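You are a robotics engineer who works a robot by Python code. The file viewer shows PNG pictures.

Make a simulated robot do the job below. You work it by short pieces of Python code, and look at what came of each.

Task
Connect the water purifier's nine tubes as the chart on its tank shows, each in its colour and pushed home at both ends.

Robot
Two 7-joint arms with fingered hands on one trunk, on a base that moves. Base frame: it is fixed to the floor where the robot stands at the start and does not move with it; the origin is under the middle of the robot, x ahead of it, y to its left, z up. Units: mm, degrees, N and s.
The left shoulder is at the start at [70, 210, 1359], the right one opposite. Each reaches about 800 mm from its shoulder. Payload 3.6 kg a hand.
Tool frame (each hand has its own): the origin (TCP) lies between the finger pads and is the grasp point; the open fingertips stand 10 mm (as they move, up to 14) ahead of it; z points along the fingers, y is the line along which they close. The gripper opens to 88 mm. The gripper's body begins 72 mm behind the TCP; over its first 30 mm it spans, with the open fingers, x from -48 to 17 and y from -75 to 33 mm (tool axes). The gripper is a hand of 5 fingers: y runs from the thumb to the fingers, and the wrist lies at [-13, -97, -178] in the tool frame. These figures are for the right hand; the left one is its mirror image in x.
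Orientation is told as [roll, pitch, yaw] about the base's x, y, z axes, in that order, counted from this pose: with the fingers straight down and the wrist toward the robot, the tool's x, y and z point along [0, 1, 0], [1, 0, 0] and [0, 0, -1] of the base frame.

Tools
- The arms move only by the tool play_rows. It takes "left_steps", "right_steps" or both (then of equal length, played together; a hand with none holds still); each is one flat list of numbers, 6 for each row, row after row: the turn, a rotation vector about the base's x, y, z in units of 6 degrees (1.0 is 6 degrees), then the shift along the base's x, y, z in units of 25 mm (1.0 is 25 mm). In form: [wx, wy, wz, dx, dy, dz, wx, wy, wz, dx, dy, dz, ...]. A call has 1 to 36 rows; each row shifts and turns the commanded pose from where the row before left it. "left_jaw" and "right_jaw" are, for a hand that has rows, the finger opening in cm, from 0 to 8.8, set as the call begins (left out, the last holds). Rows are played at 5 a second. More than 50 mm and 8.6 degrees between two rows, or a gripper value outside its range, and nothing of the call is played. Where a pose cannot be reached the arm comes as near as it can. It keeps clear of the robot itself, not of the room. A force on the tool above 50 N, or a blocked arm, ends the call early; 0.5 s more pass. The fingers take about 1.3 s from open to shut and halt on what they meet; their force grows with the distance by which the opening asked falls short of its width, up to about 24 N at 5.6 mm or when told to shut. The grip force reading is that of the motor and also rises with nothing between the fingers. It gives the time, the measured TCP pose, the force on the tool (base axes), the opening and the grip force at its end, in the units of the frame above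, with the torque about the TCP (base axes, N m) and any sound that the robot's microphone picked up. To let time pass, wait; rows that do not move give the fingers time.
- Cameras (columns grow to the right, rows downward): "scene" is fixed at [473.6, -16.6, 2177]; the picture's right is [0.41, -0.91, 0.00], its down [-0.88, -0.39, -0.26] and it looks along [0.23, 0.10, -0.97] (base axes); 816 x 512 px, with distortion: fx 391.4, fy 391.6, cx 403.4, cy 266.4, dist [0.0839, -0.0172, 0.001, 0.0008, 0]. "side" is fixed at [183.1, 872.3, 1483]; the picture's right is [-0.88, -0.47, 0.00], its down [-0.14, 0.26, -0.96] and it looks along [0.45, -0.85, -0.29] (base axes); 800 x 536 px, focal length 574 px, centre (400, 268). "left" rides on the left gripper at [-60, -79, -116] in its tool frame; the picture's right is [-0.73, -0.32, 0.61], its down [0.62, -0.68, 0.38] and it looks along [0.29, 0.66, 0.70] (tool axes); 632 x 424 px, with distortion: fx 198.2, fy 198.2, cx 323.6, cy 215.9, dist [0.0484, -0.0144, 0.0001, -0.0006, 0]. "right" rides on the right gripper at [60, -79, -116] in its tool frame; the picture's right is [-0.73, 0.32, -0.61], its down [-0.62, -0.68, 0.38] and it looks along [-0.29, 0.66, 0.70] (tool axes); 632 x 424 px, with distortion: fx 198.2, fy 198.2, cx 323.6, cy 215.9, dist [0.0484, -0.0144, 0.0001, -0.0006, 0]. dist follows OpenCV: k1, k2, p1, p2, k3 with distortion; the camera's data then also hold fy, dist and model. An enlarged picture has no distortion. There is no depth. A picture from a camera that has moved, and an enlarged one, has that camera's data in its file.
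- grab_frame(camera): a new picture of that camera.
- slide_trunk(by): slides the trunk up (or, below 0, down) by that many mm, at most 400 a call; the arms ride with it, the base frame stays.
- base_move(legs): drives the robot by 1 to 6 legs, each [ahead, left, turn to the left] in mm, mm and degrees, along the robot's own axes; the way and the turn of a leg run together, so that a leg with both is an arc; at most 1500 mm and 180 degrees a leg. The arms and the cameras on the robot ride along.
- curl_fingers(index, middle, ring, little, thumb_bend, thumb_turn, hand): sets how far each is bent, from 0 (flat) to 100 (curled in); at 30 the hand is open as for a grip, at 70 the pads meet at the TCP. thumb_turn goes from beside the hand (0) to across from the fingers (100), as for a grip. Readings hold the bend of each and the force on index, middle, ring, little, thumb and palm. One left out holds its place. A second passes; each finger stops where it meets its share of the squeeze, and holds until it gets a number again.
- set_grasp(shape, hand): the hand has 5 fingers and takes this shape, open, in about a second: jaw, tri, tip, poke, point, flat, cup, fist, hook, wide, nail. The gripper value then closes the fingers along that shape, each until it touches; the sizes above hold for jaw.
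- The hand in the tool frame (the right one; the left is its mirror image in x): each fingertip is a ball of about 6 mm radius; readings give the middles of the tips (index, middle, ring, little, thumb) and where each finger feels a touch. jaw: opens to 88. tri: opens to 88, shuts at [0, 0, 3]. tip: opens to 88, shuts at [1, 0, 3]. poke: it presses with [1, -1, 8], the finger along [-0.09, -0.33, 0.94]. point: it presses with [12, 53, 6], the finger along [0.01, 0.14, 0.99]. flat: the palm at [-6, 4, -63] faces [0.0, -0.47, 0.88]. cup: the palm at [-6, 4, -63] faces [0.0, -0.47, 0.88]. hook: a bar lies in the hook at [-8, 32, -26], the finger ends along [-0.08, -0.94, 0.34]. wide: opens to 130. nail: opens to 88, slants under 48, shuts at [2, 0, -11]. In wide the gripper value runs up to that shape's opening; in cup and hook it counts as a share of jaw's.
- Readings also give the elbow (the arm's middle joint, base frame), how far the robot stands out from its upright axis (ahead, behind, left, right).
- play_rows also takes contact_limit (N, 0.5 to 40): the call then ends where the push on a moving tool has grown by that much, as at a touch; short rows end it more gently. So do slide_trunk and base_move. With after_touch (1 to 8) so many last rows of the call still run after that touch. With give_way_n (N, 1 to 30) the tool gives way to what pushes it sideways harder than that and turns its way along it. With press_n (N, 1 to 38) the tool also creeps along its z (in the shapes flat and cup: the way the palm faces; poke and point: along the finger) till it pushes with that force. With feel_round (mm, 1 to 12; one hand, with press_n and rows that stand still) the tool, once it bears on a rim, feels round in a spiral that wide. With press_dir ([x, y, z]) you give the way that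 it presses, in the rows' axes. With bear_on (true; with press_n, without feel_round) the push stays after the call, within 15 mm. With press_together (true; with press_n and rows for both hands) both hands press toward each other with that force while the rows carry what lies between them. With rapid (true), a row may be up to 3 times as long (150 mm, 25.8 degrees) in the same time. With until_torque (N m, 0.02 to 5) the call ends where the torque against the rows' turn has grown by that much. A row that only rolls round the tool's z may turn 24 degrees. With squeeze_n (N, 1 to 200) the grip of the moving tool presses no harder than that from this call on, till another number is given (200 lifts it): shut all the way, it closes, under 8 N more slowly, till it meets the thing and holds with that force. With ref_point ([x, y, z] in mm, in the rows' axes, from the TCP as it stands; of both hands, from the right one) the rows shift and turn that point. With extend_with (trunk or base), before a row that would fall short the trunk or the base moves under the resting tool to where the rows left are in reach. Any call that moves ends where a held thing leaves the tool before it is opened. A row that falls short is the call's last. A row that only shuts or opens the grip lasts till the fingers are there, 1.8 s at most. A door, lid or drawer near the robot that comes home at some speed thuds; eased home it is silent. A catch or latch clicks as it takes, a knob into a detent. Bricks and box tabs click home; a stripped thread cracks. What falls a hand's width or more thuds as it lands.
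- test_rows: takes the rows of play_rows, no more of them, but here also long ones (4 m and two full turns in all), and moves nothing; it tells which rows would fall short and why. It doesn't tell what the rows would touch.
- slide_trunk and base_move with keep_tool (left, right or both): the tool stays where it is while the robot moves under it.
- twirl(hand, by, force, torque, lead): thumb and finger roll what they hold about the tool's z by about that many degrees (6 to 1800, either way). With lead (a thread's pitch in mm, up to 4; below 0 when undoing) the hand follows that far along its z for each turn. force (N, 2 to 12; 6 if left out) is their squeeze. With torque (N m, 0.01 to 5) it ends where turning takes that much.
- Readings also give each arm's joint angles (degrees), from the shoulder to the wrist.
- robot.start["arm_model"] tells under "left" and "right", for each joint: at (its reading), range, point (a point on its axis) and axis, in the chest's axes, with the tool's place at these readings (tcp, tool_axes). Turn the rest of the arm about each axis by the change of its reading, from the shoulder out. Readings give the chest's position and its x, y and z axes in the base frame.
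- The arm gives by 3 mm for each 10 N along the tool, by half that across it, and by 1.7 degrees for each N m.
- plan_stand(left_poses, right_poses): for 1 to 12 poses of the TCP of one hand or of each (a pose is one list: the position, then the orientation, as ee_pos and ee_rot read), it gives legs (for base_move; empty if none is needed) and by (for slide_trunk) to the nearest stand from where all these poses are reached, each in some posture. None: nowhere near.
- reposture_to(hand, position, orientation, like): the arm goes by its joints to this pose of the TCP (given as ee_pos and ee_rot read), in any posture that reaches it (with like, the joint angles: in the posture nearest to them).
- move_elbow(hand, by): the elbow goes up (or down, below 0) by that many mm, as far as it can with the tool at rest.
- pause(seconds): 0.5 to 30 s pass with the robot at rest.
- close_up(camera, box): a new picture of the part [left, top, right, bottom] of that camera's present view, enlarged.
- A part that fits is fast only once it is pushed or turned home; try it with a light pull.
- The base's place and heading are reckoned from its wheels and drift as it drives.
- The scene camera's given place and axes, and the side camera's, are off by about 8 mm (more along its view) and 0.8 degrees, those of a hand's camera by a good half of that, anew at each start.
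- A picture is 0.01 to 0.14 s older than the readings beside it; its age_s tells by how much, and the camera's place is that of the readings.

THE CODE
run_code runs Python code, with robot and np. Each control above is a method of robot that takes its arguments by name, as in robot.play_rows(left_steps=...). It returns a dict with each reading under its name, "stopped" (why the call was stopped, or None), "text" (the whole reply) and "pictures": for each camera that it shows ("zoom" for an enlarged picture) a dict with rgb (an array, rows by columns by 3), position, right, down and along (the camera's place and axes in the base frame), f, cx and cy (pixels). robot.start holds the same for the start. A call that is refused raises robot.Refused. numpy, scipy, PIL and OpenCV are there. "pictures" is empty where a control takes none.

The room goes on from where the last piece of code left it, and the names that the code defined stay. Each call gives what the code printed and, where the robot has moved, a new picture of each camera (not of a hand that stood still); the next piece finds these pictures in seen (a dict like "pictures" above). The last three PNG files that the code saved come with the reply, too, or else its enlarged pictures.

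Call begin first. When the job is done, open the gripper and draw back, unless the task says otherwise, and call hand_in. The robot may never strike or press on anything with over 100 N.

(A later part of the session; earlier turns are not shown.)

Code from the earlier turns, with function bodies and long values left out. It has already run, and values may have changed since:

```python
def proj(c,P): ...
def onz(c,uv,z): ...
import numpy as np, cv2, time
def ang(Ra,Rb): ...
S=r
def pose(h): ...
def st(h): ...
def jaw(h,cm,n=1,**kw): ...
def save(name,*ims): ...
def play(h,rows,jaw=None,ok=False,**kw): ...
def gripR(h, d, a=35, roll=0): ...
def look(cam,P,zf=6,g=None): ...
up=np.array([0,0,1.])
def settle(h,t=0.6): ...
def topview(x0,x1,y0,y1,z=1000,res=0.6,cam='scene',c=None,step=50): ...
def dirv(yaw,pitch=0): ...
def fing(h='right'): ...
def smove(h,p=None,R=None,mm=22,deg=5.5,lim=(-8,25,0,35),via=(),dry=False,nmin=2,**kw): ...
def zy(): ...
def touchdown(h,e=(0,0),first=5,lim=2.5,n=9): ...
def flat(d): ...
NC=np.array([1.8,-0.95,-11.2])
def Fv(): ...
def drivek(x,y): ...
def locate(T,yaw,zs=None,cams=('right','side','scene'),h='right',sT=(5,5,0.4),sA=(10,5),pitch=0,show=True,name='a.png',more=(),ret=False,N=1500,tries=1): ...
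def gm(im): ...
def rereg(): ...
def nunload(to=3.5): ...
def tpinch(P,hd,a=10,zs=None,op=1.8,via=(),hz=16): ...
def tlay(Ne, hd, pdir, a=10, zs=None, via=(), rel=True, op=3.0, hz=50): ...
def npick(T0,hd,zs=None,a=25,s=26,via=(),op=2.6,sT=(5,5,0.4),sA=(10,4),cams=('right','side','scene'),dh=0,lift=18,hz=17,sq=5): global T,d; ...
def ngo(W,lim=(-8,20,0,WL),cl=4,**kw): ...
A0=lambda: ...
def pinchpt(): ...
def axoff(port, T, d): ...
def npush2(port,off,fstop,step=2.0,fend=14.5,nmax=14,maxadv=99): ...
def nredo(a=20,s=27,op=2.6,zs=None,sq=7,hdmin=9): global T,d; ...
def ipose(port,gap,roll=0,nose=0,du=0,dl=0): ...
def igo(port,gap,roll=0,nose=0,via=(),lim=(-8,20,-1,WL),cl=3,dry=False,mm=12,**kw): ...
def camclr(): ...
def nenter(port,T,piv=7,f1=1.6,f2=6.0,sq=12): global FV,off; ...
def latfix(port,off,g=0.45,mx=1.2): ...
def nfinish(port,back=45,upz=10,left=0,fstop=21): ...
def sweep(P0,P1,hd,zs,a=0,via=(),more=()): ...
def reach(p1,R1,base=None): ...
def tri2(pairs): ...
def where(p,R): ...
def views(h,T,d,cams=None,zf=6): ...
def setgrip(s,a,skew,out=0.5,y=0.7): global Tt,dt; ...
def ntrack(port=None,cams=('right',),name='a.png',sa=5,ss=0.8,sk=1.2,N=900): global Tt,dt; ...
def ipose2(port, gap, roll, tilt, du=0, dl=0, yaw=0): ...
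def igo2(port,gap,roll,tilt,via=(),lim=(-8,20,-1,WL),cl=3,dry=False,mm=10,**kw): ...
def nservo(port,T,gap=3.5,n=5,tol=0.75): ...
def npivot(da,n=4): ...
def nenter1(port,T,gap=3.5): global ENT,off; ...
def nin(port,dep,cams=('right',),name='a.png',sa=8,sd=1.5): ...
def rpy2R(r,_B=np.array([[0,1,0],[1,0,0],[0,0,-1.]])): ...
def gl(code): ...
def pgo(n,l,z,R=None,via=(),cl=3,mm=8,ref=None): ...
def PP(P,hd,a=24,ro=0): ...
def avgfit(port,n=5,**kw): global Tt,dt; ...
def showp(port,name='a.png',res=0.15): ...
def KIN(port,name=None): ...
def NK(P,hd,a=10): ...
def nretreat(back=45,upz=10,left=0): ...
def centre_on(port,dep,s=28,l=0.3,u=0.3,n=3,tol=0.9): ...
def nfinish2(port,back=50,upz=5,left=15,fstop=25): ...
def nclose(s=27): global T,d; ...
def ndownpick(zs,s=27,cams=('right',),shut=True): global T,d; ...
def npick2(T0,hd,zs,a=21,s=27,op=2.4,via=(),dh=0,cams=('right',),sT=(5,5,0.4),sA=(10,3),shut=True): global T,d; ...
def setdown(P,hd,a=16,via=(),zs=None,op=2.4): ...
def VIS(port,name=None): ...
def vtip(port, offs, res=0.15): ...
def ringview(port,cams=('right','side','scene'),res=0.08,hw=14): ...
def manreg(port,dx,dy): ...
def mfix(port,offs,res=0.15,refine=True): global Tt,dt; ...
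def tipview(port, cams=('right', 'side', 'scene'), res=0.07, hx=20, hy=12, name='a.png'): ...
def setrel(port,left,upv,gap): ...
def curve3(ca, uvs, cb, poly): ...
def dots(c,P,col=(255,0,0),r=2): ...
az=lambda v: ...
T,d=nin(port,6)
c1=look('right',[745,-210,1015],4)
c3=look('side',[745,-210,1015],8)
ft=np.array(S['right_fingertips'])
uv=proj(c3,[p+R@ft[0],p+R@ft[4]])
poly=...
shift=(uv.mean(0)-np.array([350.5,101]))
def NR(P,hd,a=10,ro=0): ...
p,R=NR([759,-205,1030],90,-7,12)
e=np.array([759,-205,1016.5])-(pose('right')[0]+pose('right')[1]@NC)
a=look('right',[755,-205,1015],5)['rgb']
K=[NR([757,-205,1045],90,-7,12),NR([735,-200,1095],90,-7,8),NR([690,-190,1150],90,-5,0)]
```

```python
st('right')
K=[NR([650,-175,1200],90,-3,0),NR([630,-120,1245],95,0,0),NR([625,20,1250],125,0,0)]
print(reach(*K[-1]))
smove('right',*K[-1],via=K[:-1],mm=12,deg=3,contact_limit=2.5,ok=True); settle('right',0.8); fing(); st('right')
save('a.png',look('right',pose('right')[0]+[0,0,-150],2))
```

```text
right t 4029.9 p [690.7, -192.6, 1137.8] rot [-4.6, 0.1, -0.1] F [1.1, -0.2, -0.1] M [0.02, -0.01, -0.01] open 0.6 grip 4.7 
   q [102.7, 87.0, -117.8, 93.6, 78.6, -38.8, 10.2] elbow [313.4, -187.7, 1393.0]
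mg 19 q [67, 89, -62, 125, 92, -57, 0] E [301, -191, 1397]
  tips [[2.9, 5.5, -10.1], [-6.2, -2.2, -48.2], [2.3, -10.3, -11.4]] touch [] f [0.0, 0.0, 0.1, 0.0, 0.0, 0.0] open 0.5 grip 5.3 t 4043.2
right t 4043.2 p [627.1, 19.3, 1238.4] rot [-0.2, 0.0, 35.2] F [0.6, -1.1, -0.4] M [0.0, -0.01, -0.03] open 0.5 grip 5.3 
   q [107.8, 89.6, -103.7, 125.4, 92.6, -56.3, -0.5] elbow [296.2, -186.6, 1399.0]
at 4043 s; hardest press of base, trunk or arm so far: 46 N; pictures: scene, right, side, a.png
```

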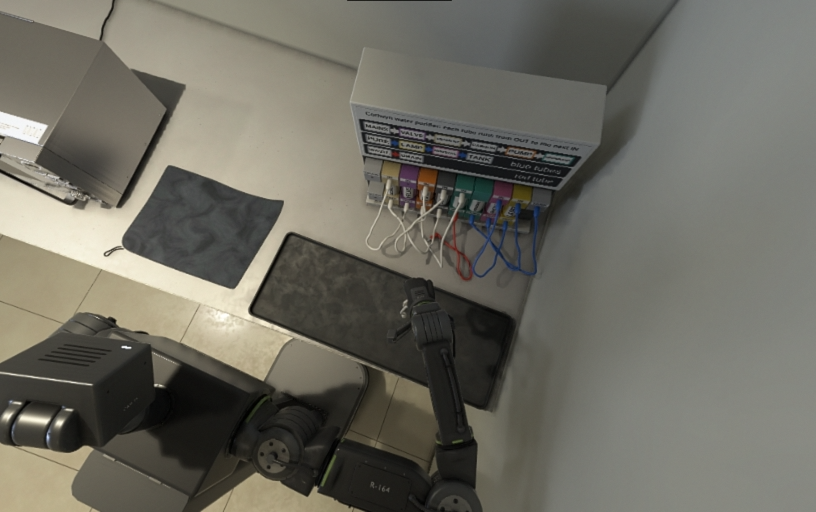

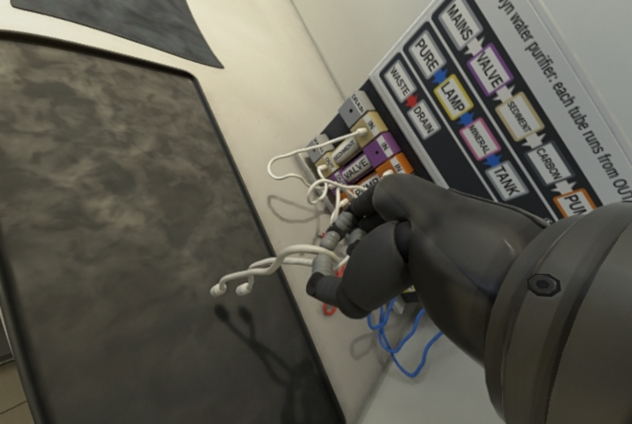

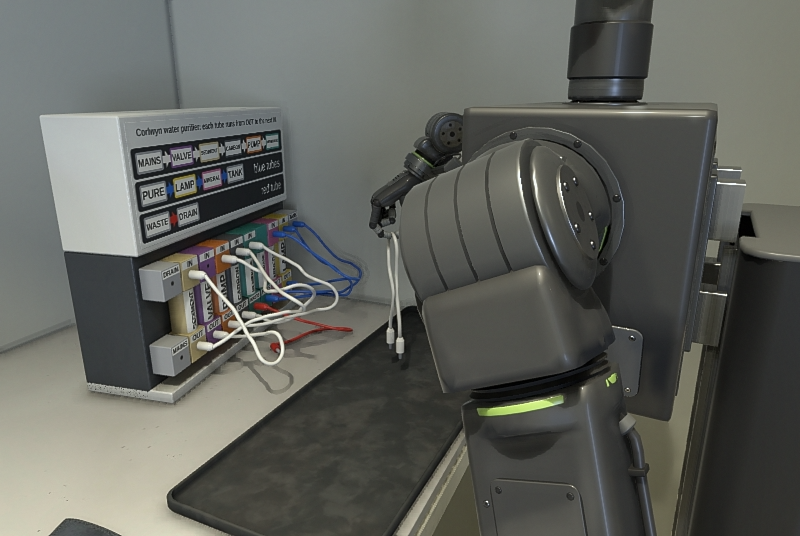

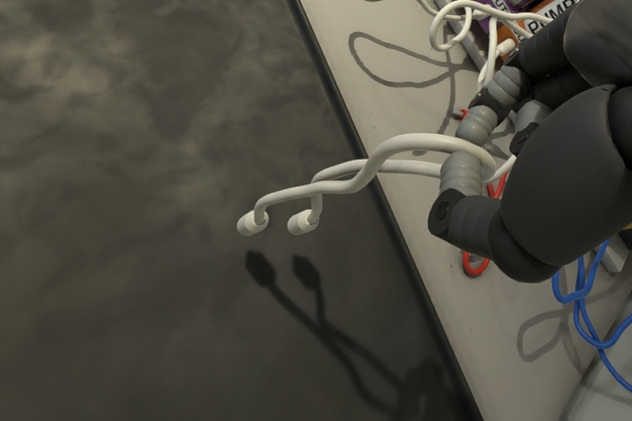

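```python
c1=look('right',pose('right')[0]+[0,0,-150],2); c2=look('side',[625,35,1050],8); save('a.png',c1,c2)
for b in ([205,550,0,1394],[205,600,0,1394],[205,550,0,1440],[150,580,0,1440]):
    print(b); 
    for P,hd in (([640,330,1250],40),([640,330,1250],55),([640,110,1015],40)): print('   ',reach(*NR(P,hd,0,0),b))
```

```text
[205, 550, 0, 1394]
    mg 3 q [141, 34, -144, 132, 81, -75, 134] E [459, 181, 1585]
    mg 7 q [-39, 137, 38, 136, 71, -74, 122] E [444, 144, 1563]
    mg 20 q [85, 75, -126, 109, 29, -61, 115] E [378, 50, 1367]
[205, 600, 0, 1394]
    mg 8 q [-33, 139, 27, 133, 76, -72, 128] E [427, 197, 1582]
    mg 8 q [-27, 137, 20, 136, 69, -62, 117] E [405, 187, 1587]
    mg 26 q [72, 80, -110, 102, 31, -55, 105] E [349, 93, 1359]
[205, 550, 0, 1440]
    mg 4 q [131, 35, -142, 132, 72, -77, 140] E [487, 176, 1594]
    mg 8 q [-47, 139, 36, 136, 63, -72, 128] E [470, 150, 1587]
    mg 24 q [73, 70, -120, 102, 25, -57, 120] E [394, 60, 1388]
[150, 580, 0, 1440]
    mg 5 q [-51, 142, 36, 120, 71, -73, 129] E [431, 194, 1581]
    mg 11 q [-49, 136, 35, 124, 63, -67, 117] E [413, 170, 1575]
    mg 30 q [69, 65, -112, 87, 33, -51, 109] E [360, 102, 1376]
at 4043 s; hardest press of base, trunk or arm so far: 46 N; pictures: a.png
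```

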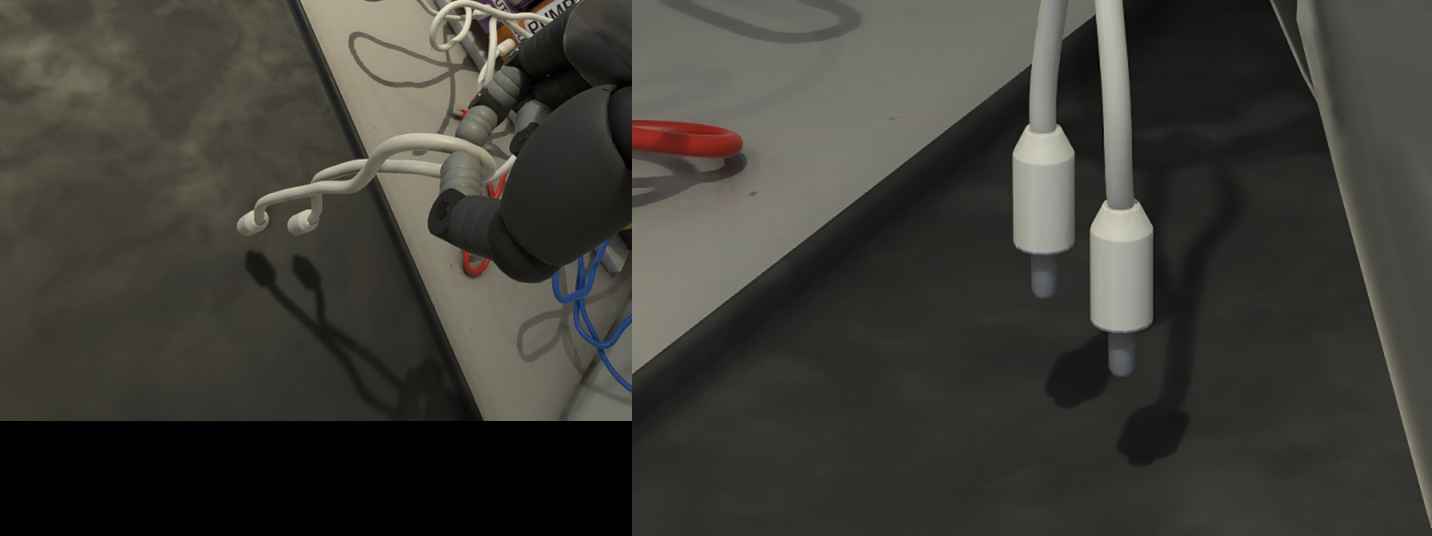

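```python
B_=tri2([(c1,(259,213)),(c2,(489,205))]); A_=tri2([(c1,(311,215)),(c2,(411,128))]); print(B_,A_,pose('right')[0]+pose('right')[1]@NC)
for b in ([205,550,0,1394],[205,600,0,1394],[205,600,0,1470]):
    print(b); 
    for hd,a,ro in ((55,30,0),(55,40,20),(55,20,25),(70,20,15),(45,45,25)): print('   ',hd,a,ro,reach(*NR([640,335,1235],hd,a,ro),b))
```

```text
(array([ 604.99,   32.27, 1068.02]), np.float64(1.1963086923655841)) (array([ 631.52,   17.67, 1075.73]), np.float64(0.7715620321212933)) [ 625.26   20.26 1249.59]
[205, 550, 0, 1394]
    55 30 0 none
    55 40 20 mg 5 q [129, 79, -135, 139, 61, -52, 124] E [350, 42, 1426]
    55 20 25 mg 15 q [127, 67, -129, 129, 83, -64, 107] E [399, 67, 1465]
    70 20 15 mg 12 q [131, 69, -133, 132, 75, -58, 95] E [388, 61, 1464]
    45 45 25 mg 3 q [127, 80, -134, 141, 55, -54, 142] E [349, 42, 1422]
[205, 600, 0, 1394]
    55 30 0 mg 1 q [134, 85, -141, 143, 43, -63, 116] E [324, 86, 1408]
    55 40 20 mg 9 q [-36, 90, 32, 135, 69, -53, 106] E [304, 83, 1390]
    55 20 25 mg 17 q [-21, 127, 9, 127, 97, -40, 95] E [371, 146, 1557]
    70 20 15 mg 14 q [127, 80, -127, 130, 78, -62, 81] E [348, 92, 1426]
    45 45 25 mg 6 q [-51, 88, 47, 138, 63, -54, 124] E [299, 83, 1386]
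[205, 600, 0, 1470]
    55 30 0 mg 5 q [100, 83, -125, 139, 23, -57, 126] E [341, 89, 1465]
    55 40 20 mg 12 q [44, 87, -63, 132, 53, -44, 112] E [314, 85, 1450]
    55 20 25 mg 18 q [105, 77, -118, 126, 72, -60, 99] E [372, 97, 1481]
    70 20 15 mg 16 q [109, 79, -124, 128, 64, -53, 86] E [359, 93, 1481]
    45 45 25 mg 10 q [113, 87, -135, 134, 44, -42, 135] E [316, 84, 1464]
at 4043 s; hardest press of base, trunk or arm so far: 46 N; pictures: none, as the robot has not moved
```

```python
for b in ([100,560,0,1394],[60,560,0,1394],[100,620,0,1394]):
    print(b); 
    for hd,a,ro in ((55,20,20),(55,10,10),(45,20,10),(60,0,0)): print('   ',hd,a,ro,reach(*NR([640,335,1235],hd,a,ro),b),'|',reach(*NR([640,125,1015],hd,10,5),b))
```

```text
[100, 560, 0, 1394]
    55 20 20 mg 21 q [120, 54, -126, 108, 85, -57, 98] E [351, 115, 1479] | mg 42 q [67, 67, -98, 85, 48, -39, 82] E [303, 78, 1333]
    55 10 10 mg 17 q [123, 48, -130, 110, 76, -63, 103] E [367, 137, 1500] | mg 42 q [67, 67, -98, 85, 48, -39, 82] E [303, 78, 1333]
    45 20 10 mg 17 q [120, 52, -127, 115, 68, -64, 121] E [358, 121, 1484] | mg 37 q [72, 66, -105, 86, 45, -44, 97] E [314, 82, 1340]
    60 0 0 mg 13 q [125, 42, -134, 113, 68, -68, 104] E [381, 162, 1518] | mg 46 q [68, 68, -100, 84, 52, -35, 75] E [302, 77, 1335]
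[60, 560, 0, 1394]
    55 20 20 mg 24 q [116, 49, -123, 97, 89, -56, 93] E [335, 134, 1475] | mg 44 q [70, 60, -100, 74, 56, -37, 76] E [296, 98, 1328]
    55 10 10 mg 19 q [119, 43, -127, 100, 79, -62, 97] E [348, 155, 1495] | mg 44 q [70, 60, -100, 74, 56, -37, 76] E [296, 98, 1328]
    45 20 10 mg 19 q [117, 48, -124, 105, 71, -62, 116] E [338, 139, 1480] | mg 39 q [73, 59, -105, 75, 51, -42, 91] E [305, 103, 1334]
    60 0 0 mg 15 q [122, 38, -132, 103, 71, -65, 98] E [358, 178, 1512] | mg 46 q [70, 60, -101, 73, 60, -34, 68] E [296, 97, 1329]
[100, 620, 0, 1394]
    55 20 20 mg 21 q [121, 62, -126, 104, 87, -58, 87] E [322, 150, 1463] | mg 48 q [67, 68, -99, 75, 61, -32, 67] E [298, 135, 1336]
    55 10 10 mg 18 q [-48, 128, 38, 109, 80, -56, 95] E [337, 179, 1513] | mg 48 q [67, 68, -99, 75, 61, -32, 67] E [298, 135, 1336]
    45 20 10 mg 21 q [-45, 126, 34, 113, 73, -52, 114] E [325, 171, 1512] | mg 42 q [66, 68, -97, 77, 52, -39, 82] E [300, 137, 1332]
    60 0 0 mg 16 q [-49, 131, 39, 113, 67, -63, 97] E [350, 191, 1518] | mg 50 q [62, 69, -92, 73, 66, -31, 55] E [293, 135, 1328]
at 4043 s; hardest press of base, trunk or arm so far: 46 N; pictures: none, as the robot has not moved
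```

```python
drivek(100,430)
smove('right',*NR([635,200,1240],60,20,18),mm=14,deg=3,contact_limit=2.5,ok=True)
drivek(100,545)
smove('right',*NR([635,325,1232],55,20,20),mm=12,deg=3,contact_limit=2.5,ok=True); settle('right',1.5); rereg(); fing()
c1=look('right',pose('right')[0]+[0,0,-150],2); save('a.png',c1,look('scene',[635,325,1050],6))
```

```text
base [107.1, 424.2, -1.2]
right t 4046.8 p [633.1, 15.5, 1237.4] rot [-0.2, 0.0, 35.2] F [-0.2, 0.0, -0.4] M [0.01, 0.01, -0.01] open 0.5 grip 5.3 
   q [108.1, 75.1, -109.0, 88.7, 111.4, -55.1, -29.1] elbow [269.1, -79.0, 1418.1]
base [93.4, 537.6, -1.2]
right t 4059.4 p [633.4, 197.4, 1230.1] rot [19.9, 17.8, -29.7] F [-0.3, 0.2, -0.1] M [0.01, 0.0, -0.01] open 0.5 grip 5.0 
   q [110.7, 69.3, -112.7, 99.7, 87.0, -61.1, 69.4] elbow [284.9, 46.1, 1433.8]
reloc: too few holes 1
reloc [('B0', 0.99)] change [ 0.91 -4.03  2.07  0.  ] rms 0.00
  tips [[2.9, 5.5, -10.1], [-6.2, -2.2, -48.2], [2.3, -10.3, -11.4]] touch [] f [0.0, 0.0, 0.0, 0.0, 0.0, 0.0] open 0.5 grip 5.4 t 4067.0
at 4067 s; hardest press of base, trunk or arm so far: 46 N; pictures: scene, right, left, side, a.png
```

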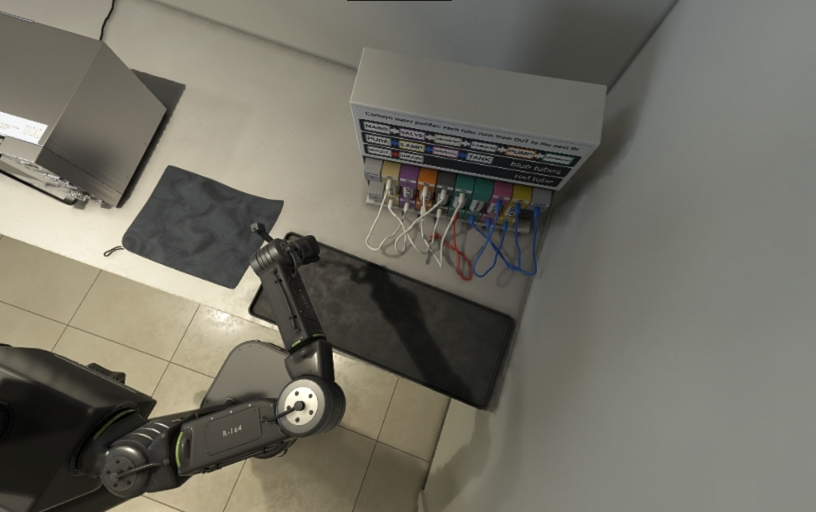

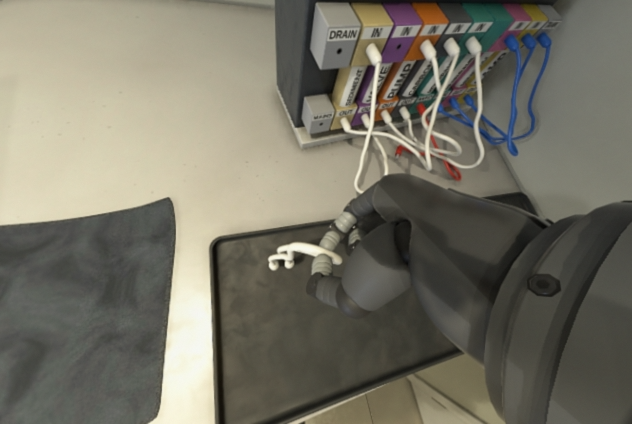

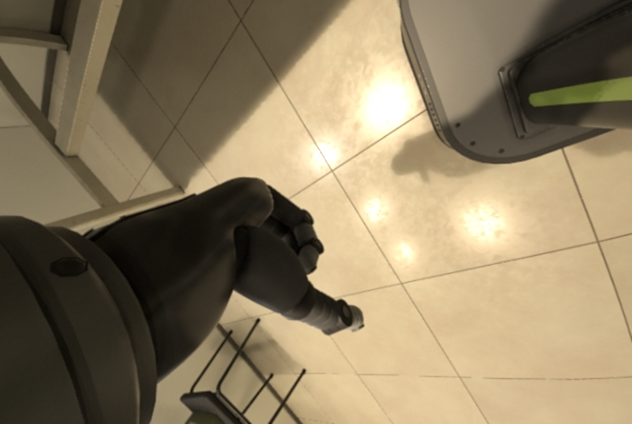

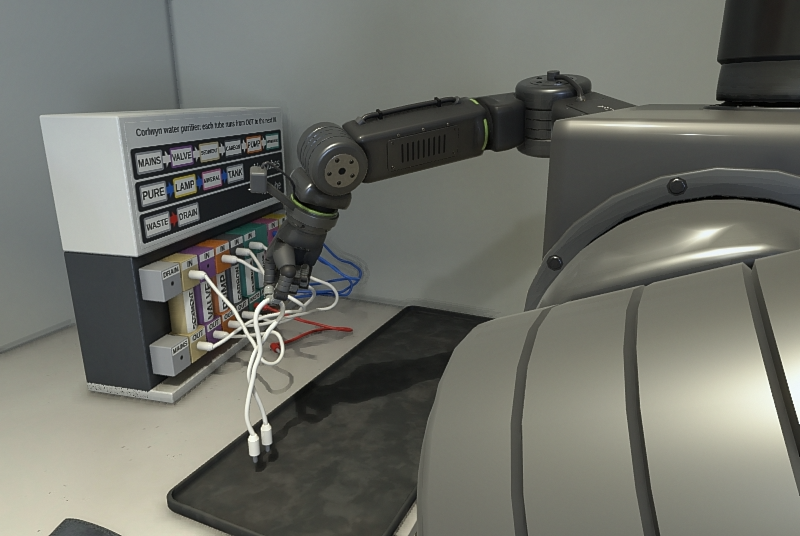

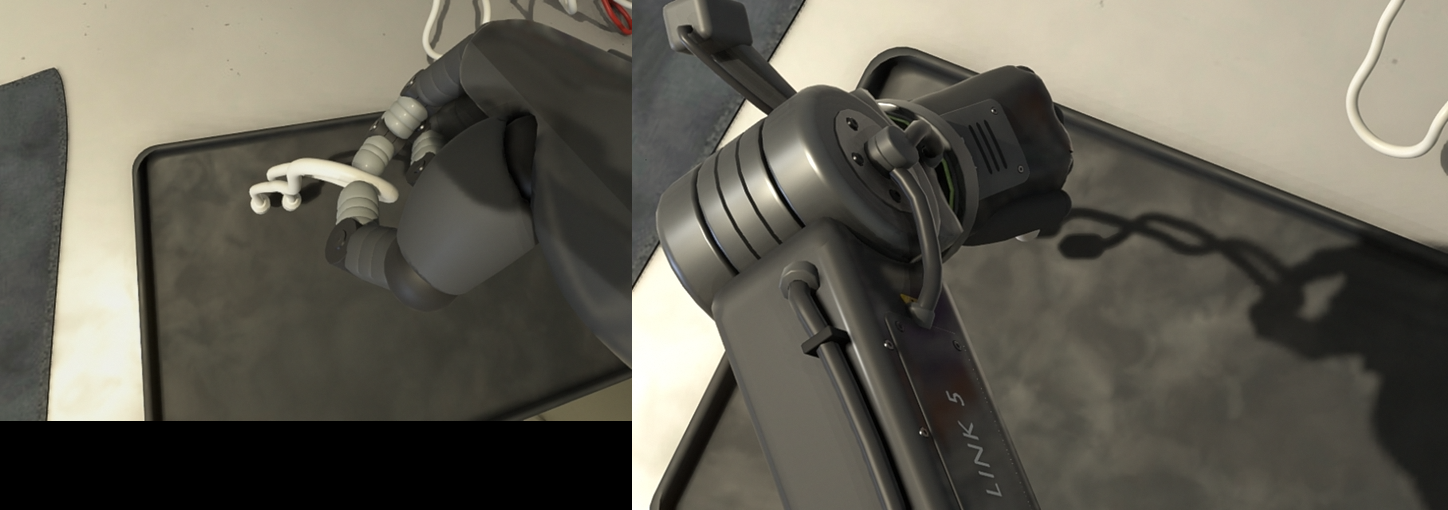

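```python
P0=np.array([628,325,0.]); u=dirv(100); z0=zy()
W=[(0,1215,55,20,20),(4,1207,55,20,20),(18,1198,52,20,18),(34,1184,48,18,16),(50,1168,45,16,14),(95,1155,42,14,12),(150,1125,40,12,10),(195,1075,40,10,8)]
K=[NR(P0-u*b+[0,0,z+z0-994],hd,a,ro) for b,z,hd,a,ro in W]
smove('right',*K[-1],via=K[:-1],mm=9,deg=3,contact_limit=2.5,ok=True); settle('right',0.5); fing()
save('a.png',look('side',[640,260,1020],3),look('scene',[635,280,1000],6))
```

```text
tips [[2.9, 5.5, -10.1], [-6.2, -2.2, -48.2], [2.3, -10.3, -11.4]] touch [] f [0.0, 0.1, 0.1, 0.0, 0.0, 0.1] open 0.5 grip 5.2 t 4078.8
at 4079 s; hardest press of base, trunk or arm so far: 46 N; pictures: scene, right, side, a.png
```

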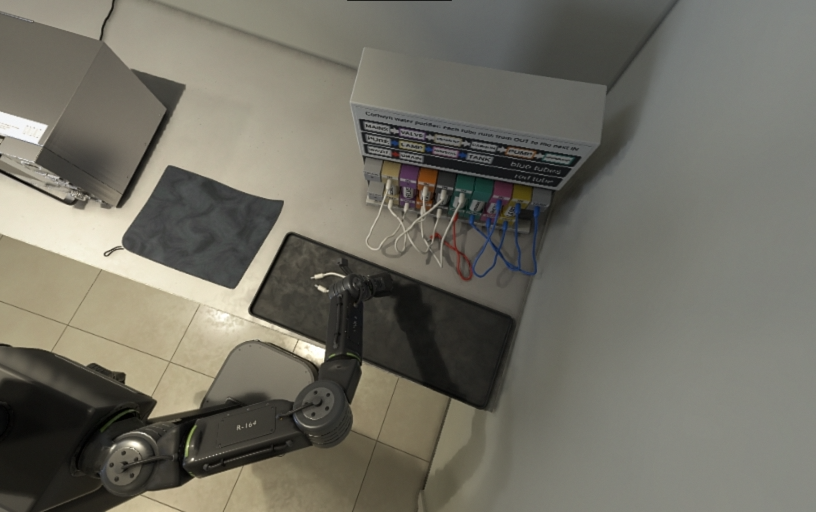

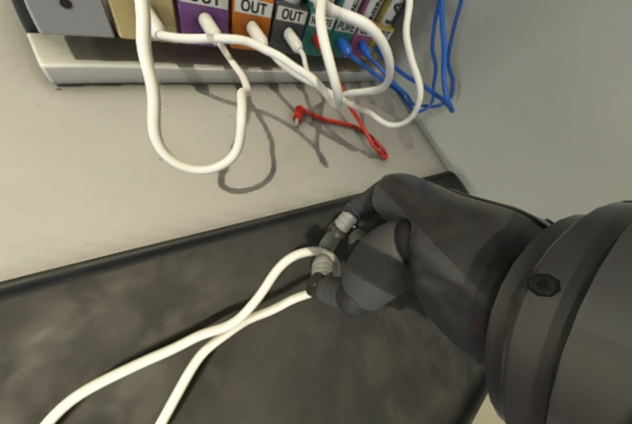

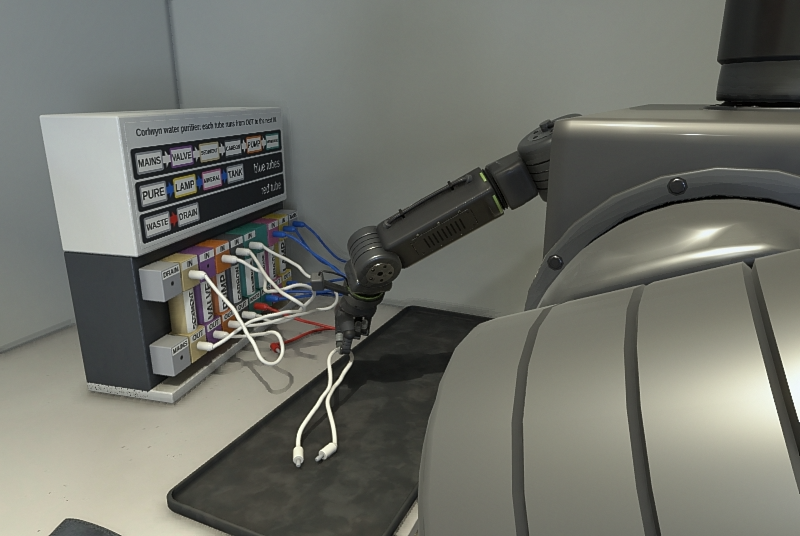

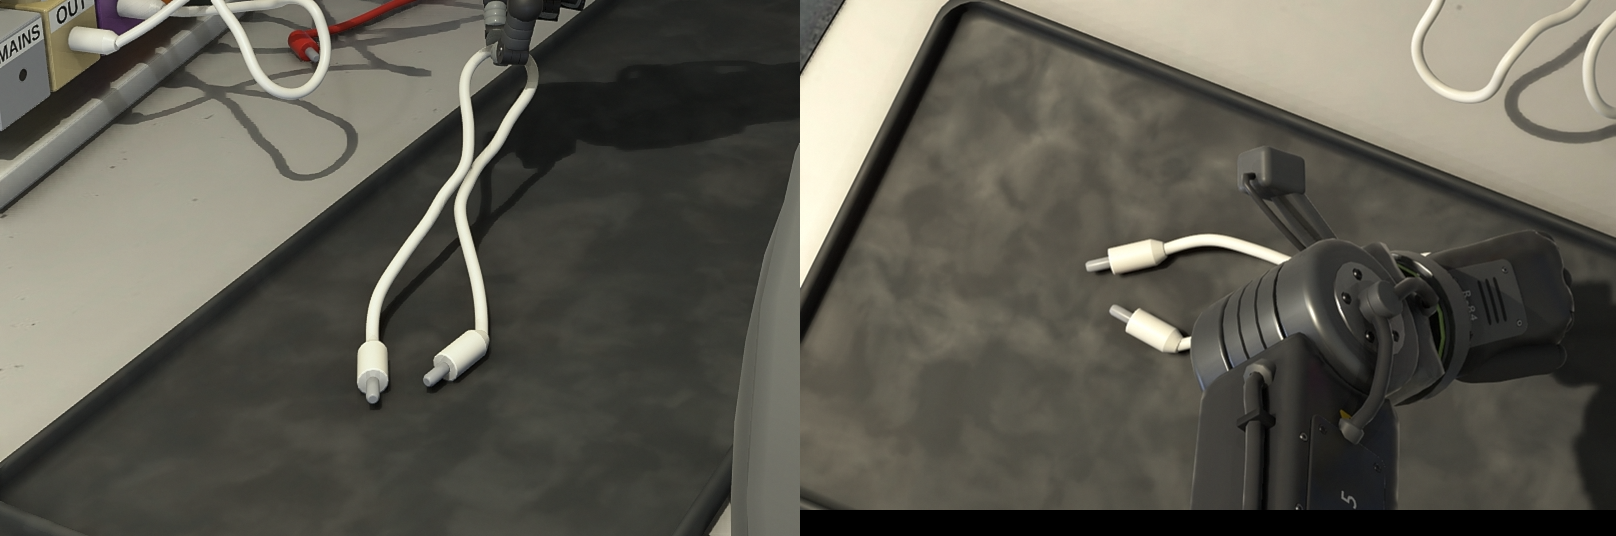

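```python
K=[NR(P0-u*b+[0,0,z+z0-994],hd,a,ro) for b,z,hd,a,ro in [(206,1040,35,8,8),(211,1012,30,8,10)]]
smove('right',*K[-1],via=K[:-1],mm=8,deg=3,contact_limit=2,ok=True); touchdown('right',(0,0),first=3,lim=1.8,n=6); print(pose('right')[0]+pose('right')[1]@NC)
jaw('right',3.0,5); a=look('right',pose('right')[0],3)['rgb']
p,R=pose('right'); smove('right',p+R[:,1]*-4+[0,0,55],mm=9,contact_limit=2,ok=True); settle('right',0.5)
save('a.png',a,look('side',[640,260,1000],3))
```

```text
off target by 3.2 mm 0.1 deg [-1.53 -1.39 -2.49]
  >> stopped in row 7 (right hand): the force on the tool changed by as much as was asked; the commanded pose now lies on the row's line, as far along as the tool got
[ 663.91  115.62 1003.43]
at 4090 s; hardest press of base, trunk or arm so far: 46 N; pictures: scene, right, side, a.png
```

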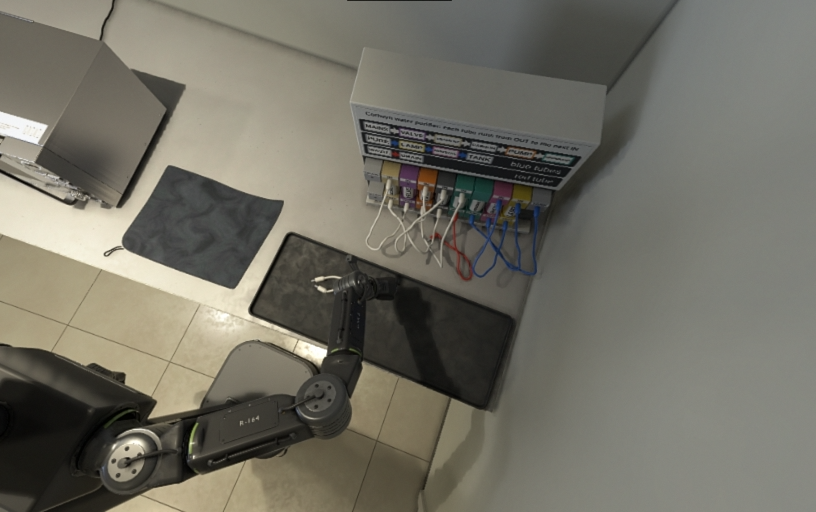

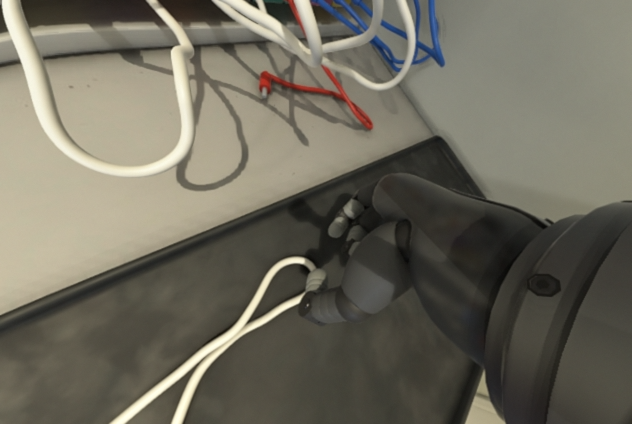

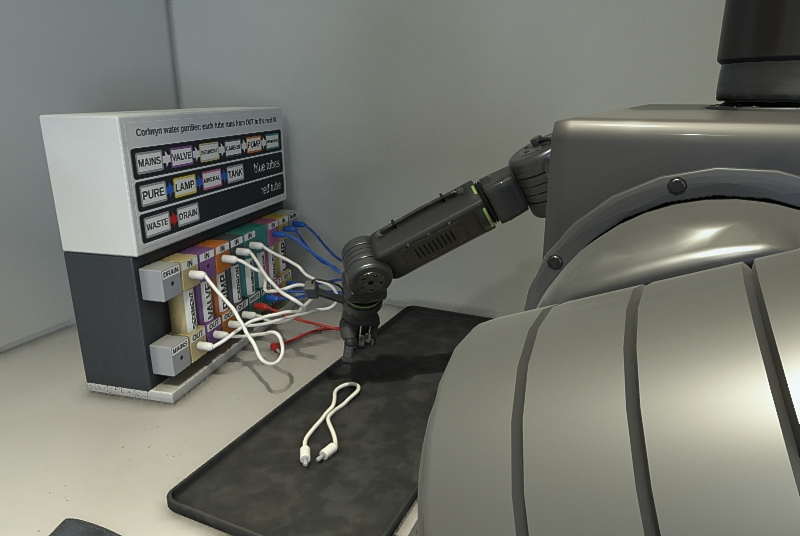

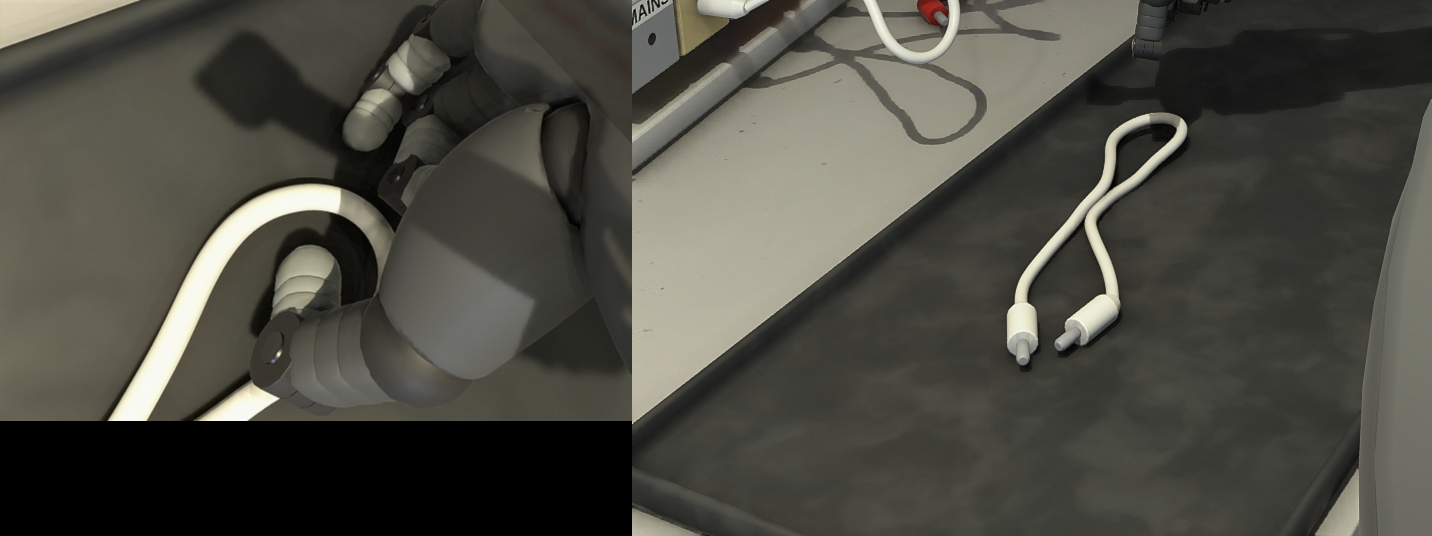

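```python
smove('right',*NK([640,170,1100],80,15),contact_limit=3,jaw=2.4); settle('right',0.5); rereg()
save('b.png',topview(520,760,80,400,z=zy()+7,res=0.4))
CAMS=('right','side','scene')
TB,dB=locate([620,322,zy()+7],128,zy(),cams=CAMS,sT=(10,10,0.4),sA=(10,2),N=6000,name='a.png')
TA,dA=locate([610,305,zy()+7],82,zy(),cams=CAMS,sT=(6,6,0.4),sA=(8,2),N=6000,name='c.png')
```

```text
reloc [('T2', 0.95), ('B0', 0.99)] change [ 1.69 -1.   -1.62  0.25] rms 0.01
reloc [('T2', 0.96), ('B0', 0.99)] change [-0.04 -0.01 -0.01  0.01] rms 0.02
fit T [ 598.06  324.66 1006.15] d [-0.6   0.79  0.11] yaw 127.3 pitch 6.3 ['right 29/49/75', 'side 50/56/64', 'scene 47/70/77']
fit T [ 590.39  308.98 1001.91] d [ 0.09  0.99 -0.04] yaw 84.8 pitch -2.1 ['right 52/60/71', 'side 29/53/77', 'scene 37/51/73']
at 4094 s; hardest press of base, trunk or arm so far: 46 N; pictures: scene, right, side, b.png, a.png, c.png
```

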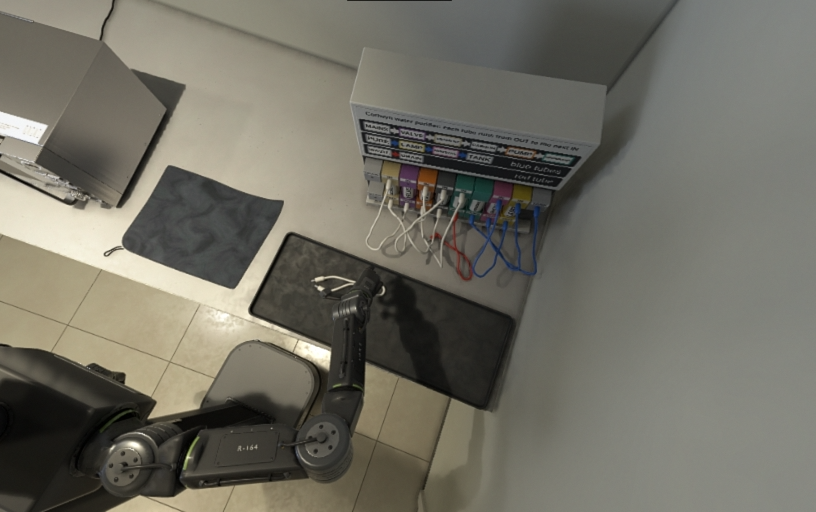

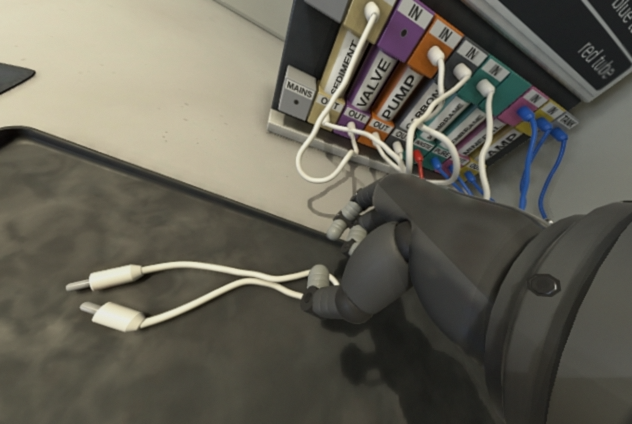

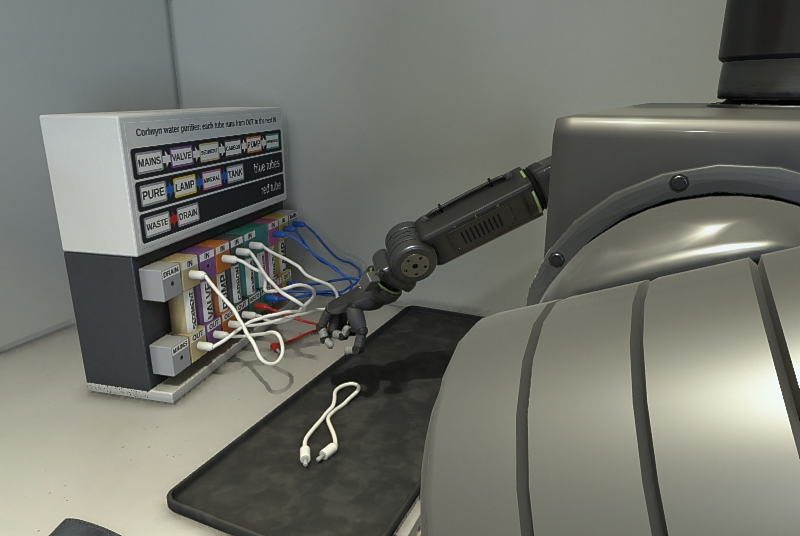

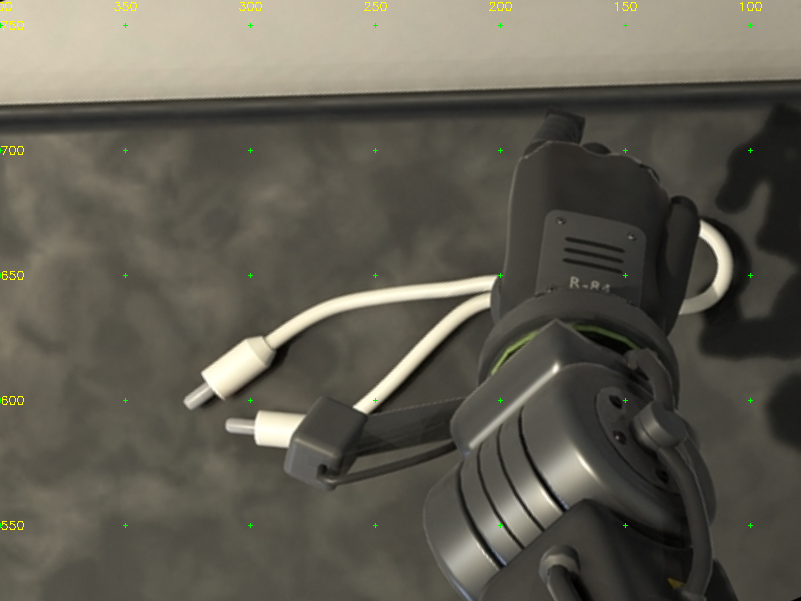

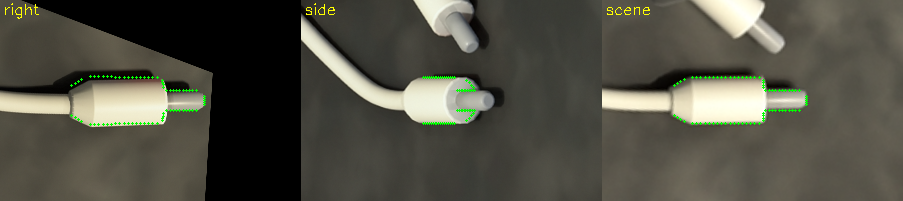

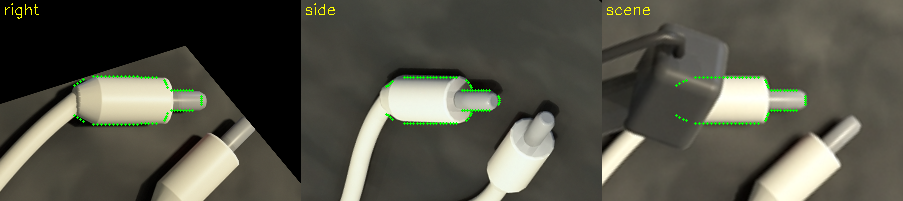

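```python
drivek(150,560); rereg(); CAMS=('right','scene')
print(reach(*NR([588,282,1001],73,21)))
npick2(TA,85,zy(),a=20,s=27.5,op=2.3,dh=-12,sT=(6,6,0.4),sA=(5,2),shut=False)
```

```text
base [155.7, 561.7, -1.3]
right t 4096.3 p [640.8, 169.5, 1089.9] rot [14.9, 0.1, -10.2] F [0.4, -0.1, 0.1] M [0.02, 0.02, -0.02] open 23.7 grip 0.0 
   q [95.2, 81.3, -122.1, 105.7, 60.6, -27.4, 56.6] elbow [284.4, 48.6, 1392.1]
reloc [('T2', 0.95), ('B0', 0.99)] change [-1.68 -1.15 -0.45 -0.25] rms 0.01
reloc [('T2', 0.95), ('B0', 1.0)] change [-0.07  0.01 -0.   -0.  ] rms 0.01
mg 29 q [66, 70, -113, 115, 3, -37, 121] E [328, 65, 1334]
fit T [ 589.08  309.68 1001.79] d [0.1  0.99 0.  ] yaw 84.4 pitch 0.1 ['right 56/56/77']
fit T [ 589.35  311.56 1001.71] d [0.1  0.99 0.  ] yaw 84.5 pitch 0.0 ['right 63/63/77']
  >> stopped in row 9 (right hand): the force on the tool changed by as much as was asked; the commanded pose now lies on the row's line, as far along as the tool got
NC [ 1.26 -0.01  0.63] [0.1, 0.1, 0.1, 0.0, 0.1, 0.0] []
fit T [ 585.32  310.54 1001.83] d [0.04 1.   0.  ] yaw 87.5 pitch 0.2 ['right 53/54/77']
s 26.216914471296512 side 3.77734992386918
at 4108 s; hardest press of base, trunk or arm so far: 46 N; pictures: scene, right, left, side, b.png
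```

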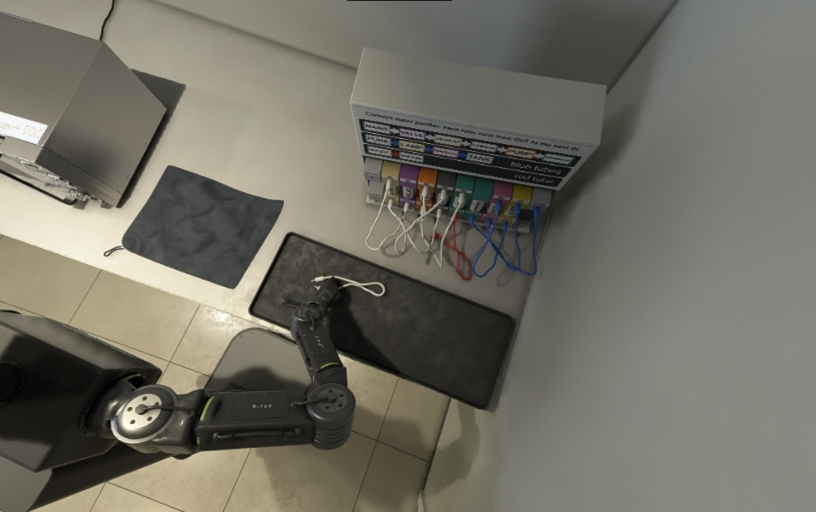

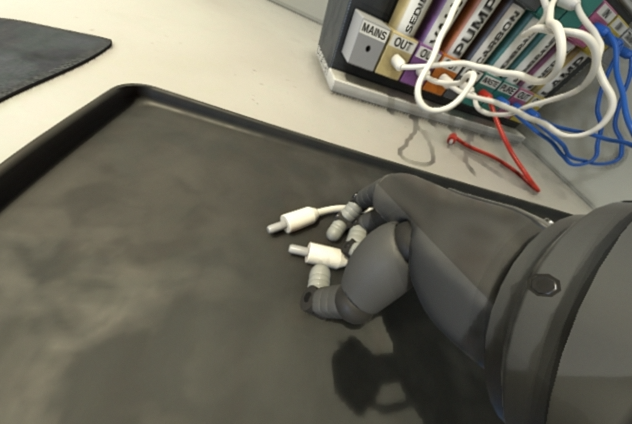

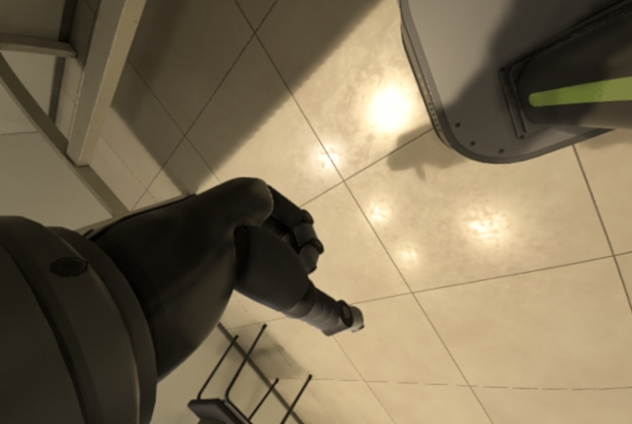

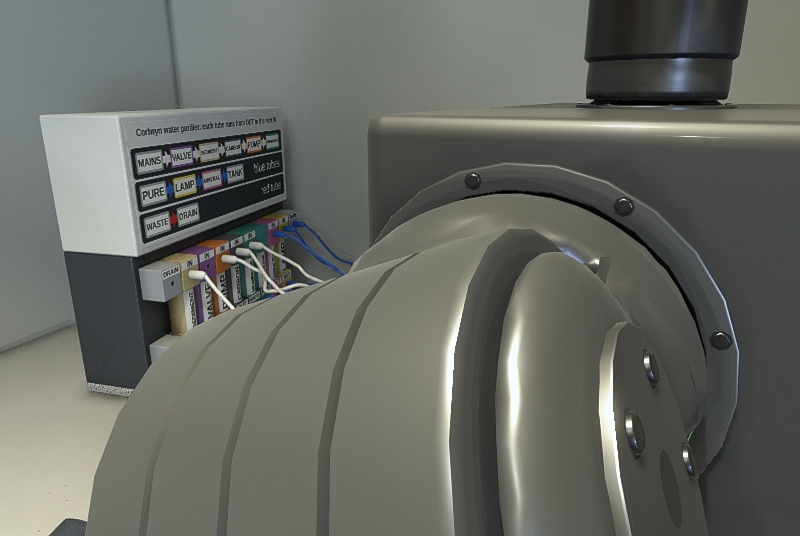

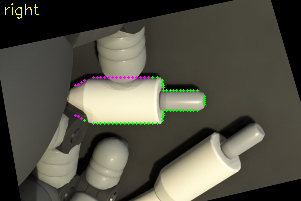

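```python
play('right',[[0,0,0,*((-flat(d)*1.8+np.cross(up,flat(d))*1.5+[0,0,0.5])/25)]]+[[0]*6]*2)
nclose(s=27.5)
```

```text
NC-C [ 2.53 -0.48  1.12] touch [] [0.1, 0.0, 0.0, 0.0, 0.1, 0.0]
  tips [[3.3, 7.8, -10.7], [-6.7, -2.2, -48.8], [2.3, -13.2, -11.8]] touch [[2.8, 4.4, -10.5], [1.6, -10.2, -11.1]] f [7.8, 0.1, 0.1, 0.0, 8.5, 0.0] open 9.5 grip 8.1 t 4111.6
  t4111.6 s 26.7 out 3.7 y 2.3 a 16.5 skew -10.6 | I [  3.3   7.8 -10.7] T [  2.3 -13.2 -11.8] I 7.8 M 0.1 T 8.5 o 9.5
  tips [[8.3, 6.8, -10.7], [-6.7, -2.2, -48.8], [2.3, -13.2, -11.8]] touch [[7.4, 4.6, -10.2], [3.1, -9.2, -9.5]] f [11.0, 0.0, 0.1, 0.1, 14.8, 0.1] open 8.5 grip 12.1 t 4112.4
  tips [[3.0, 8.2, -11.3], [-6.7, -2.2, -48.8], [4.8, -13.1, -12.2]] touch [[3.8, 5.2, -11.2], [5.0, -8.9, -11.7]] f [10.8, 0.0, 0.0, 0.1, 10.8, 0.0] open 7.6 grip 11.9 t 4113.6
  t4113.6 s 27.2 out 2.6 y 1.6 a 11.0 skew -2.0 | I [  3.    8.2 -11.3] T [  4.8 -13.1 -12.2] I 10.8 M 0.0 T 10.8 o 7.6
at 4114 s; hardest press of base, trunk or arm so far: 46 N; pictures: scene, right, side, a.png
```

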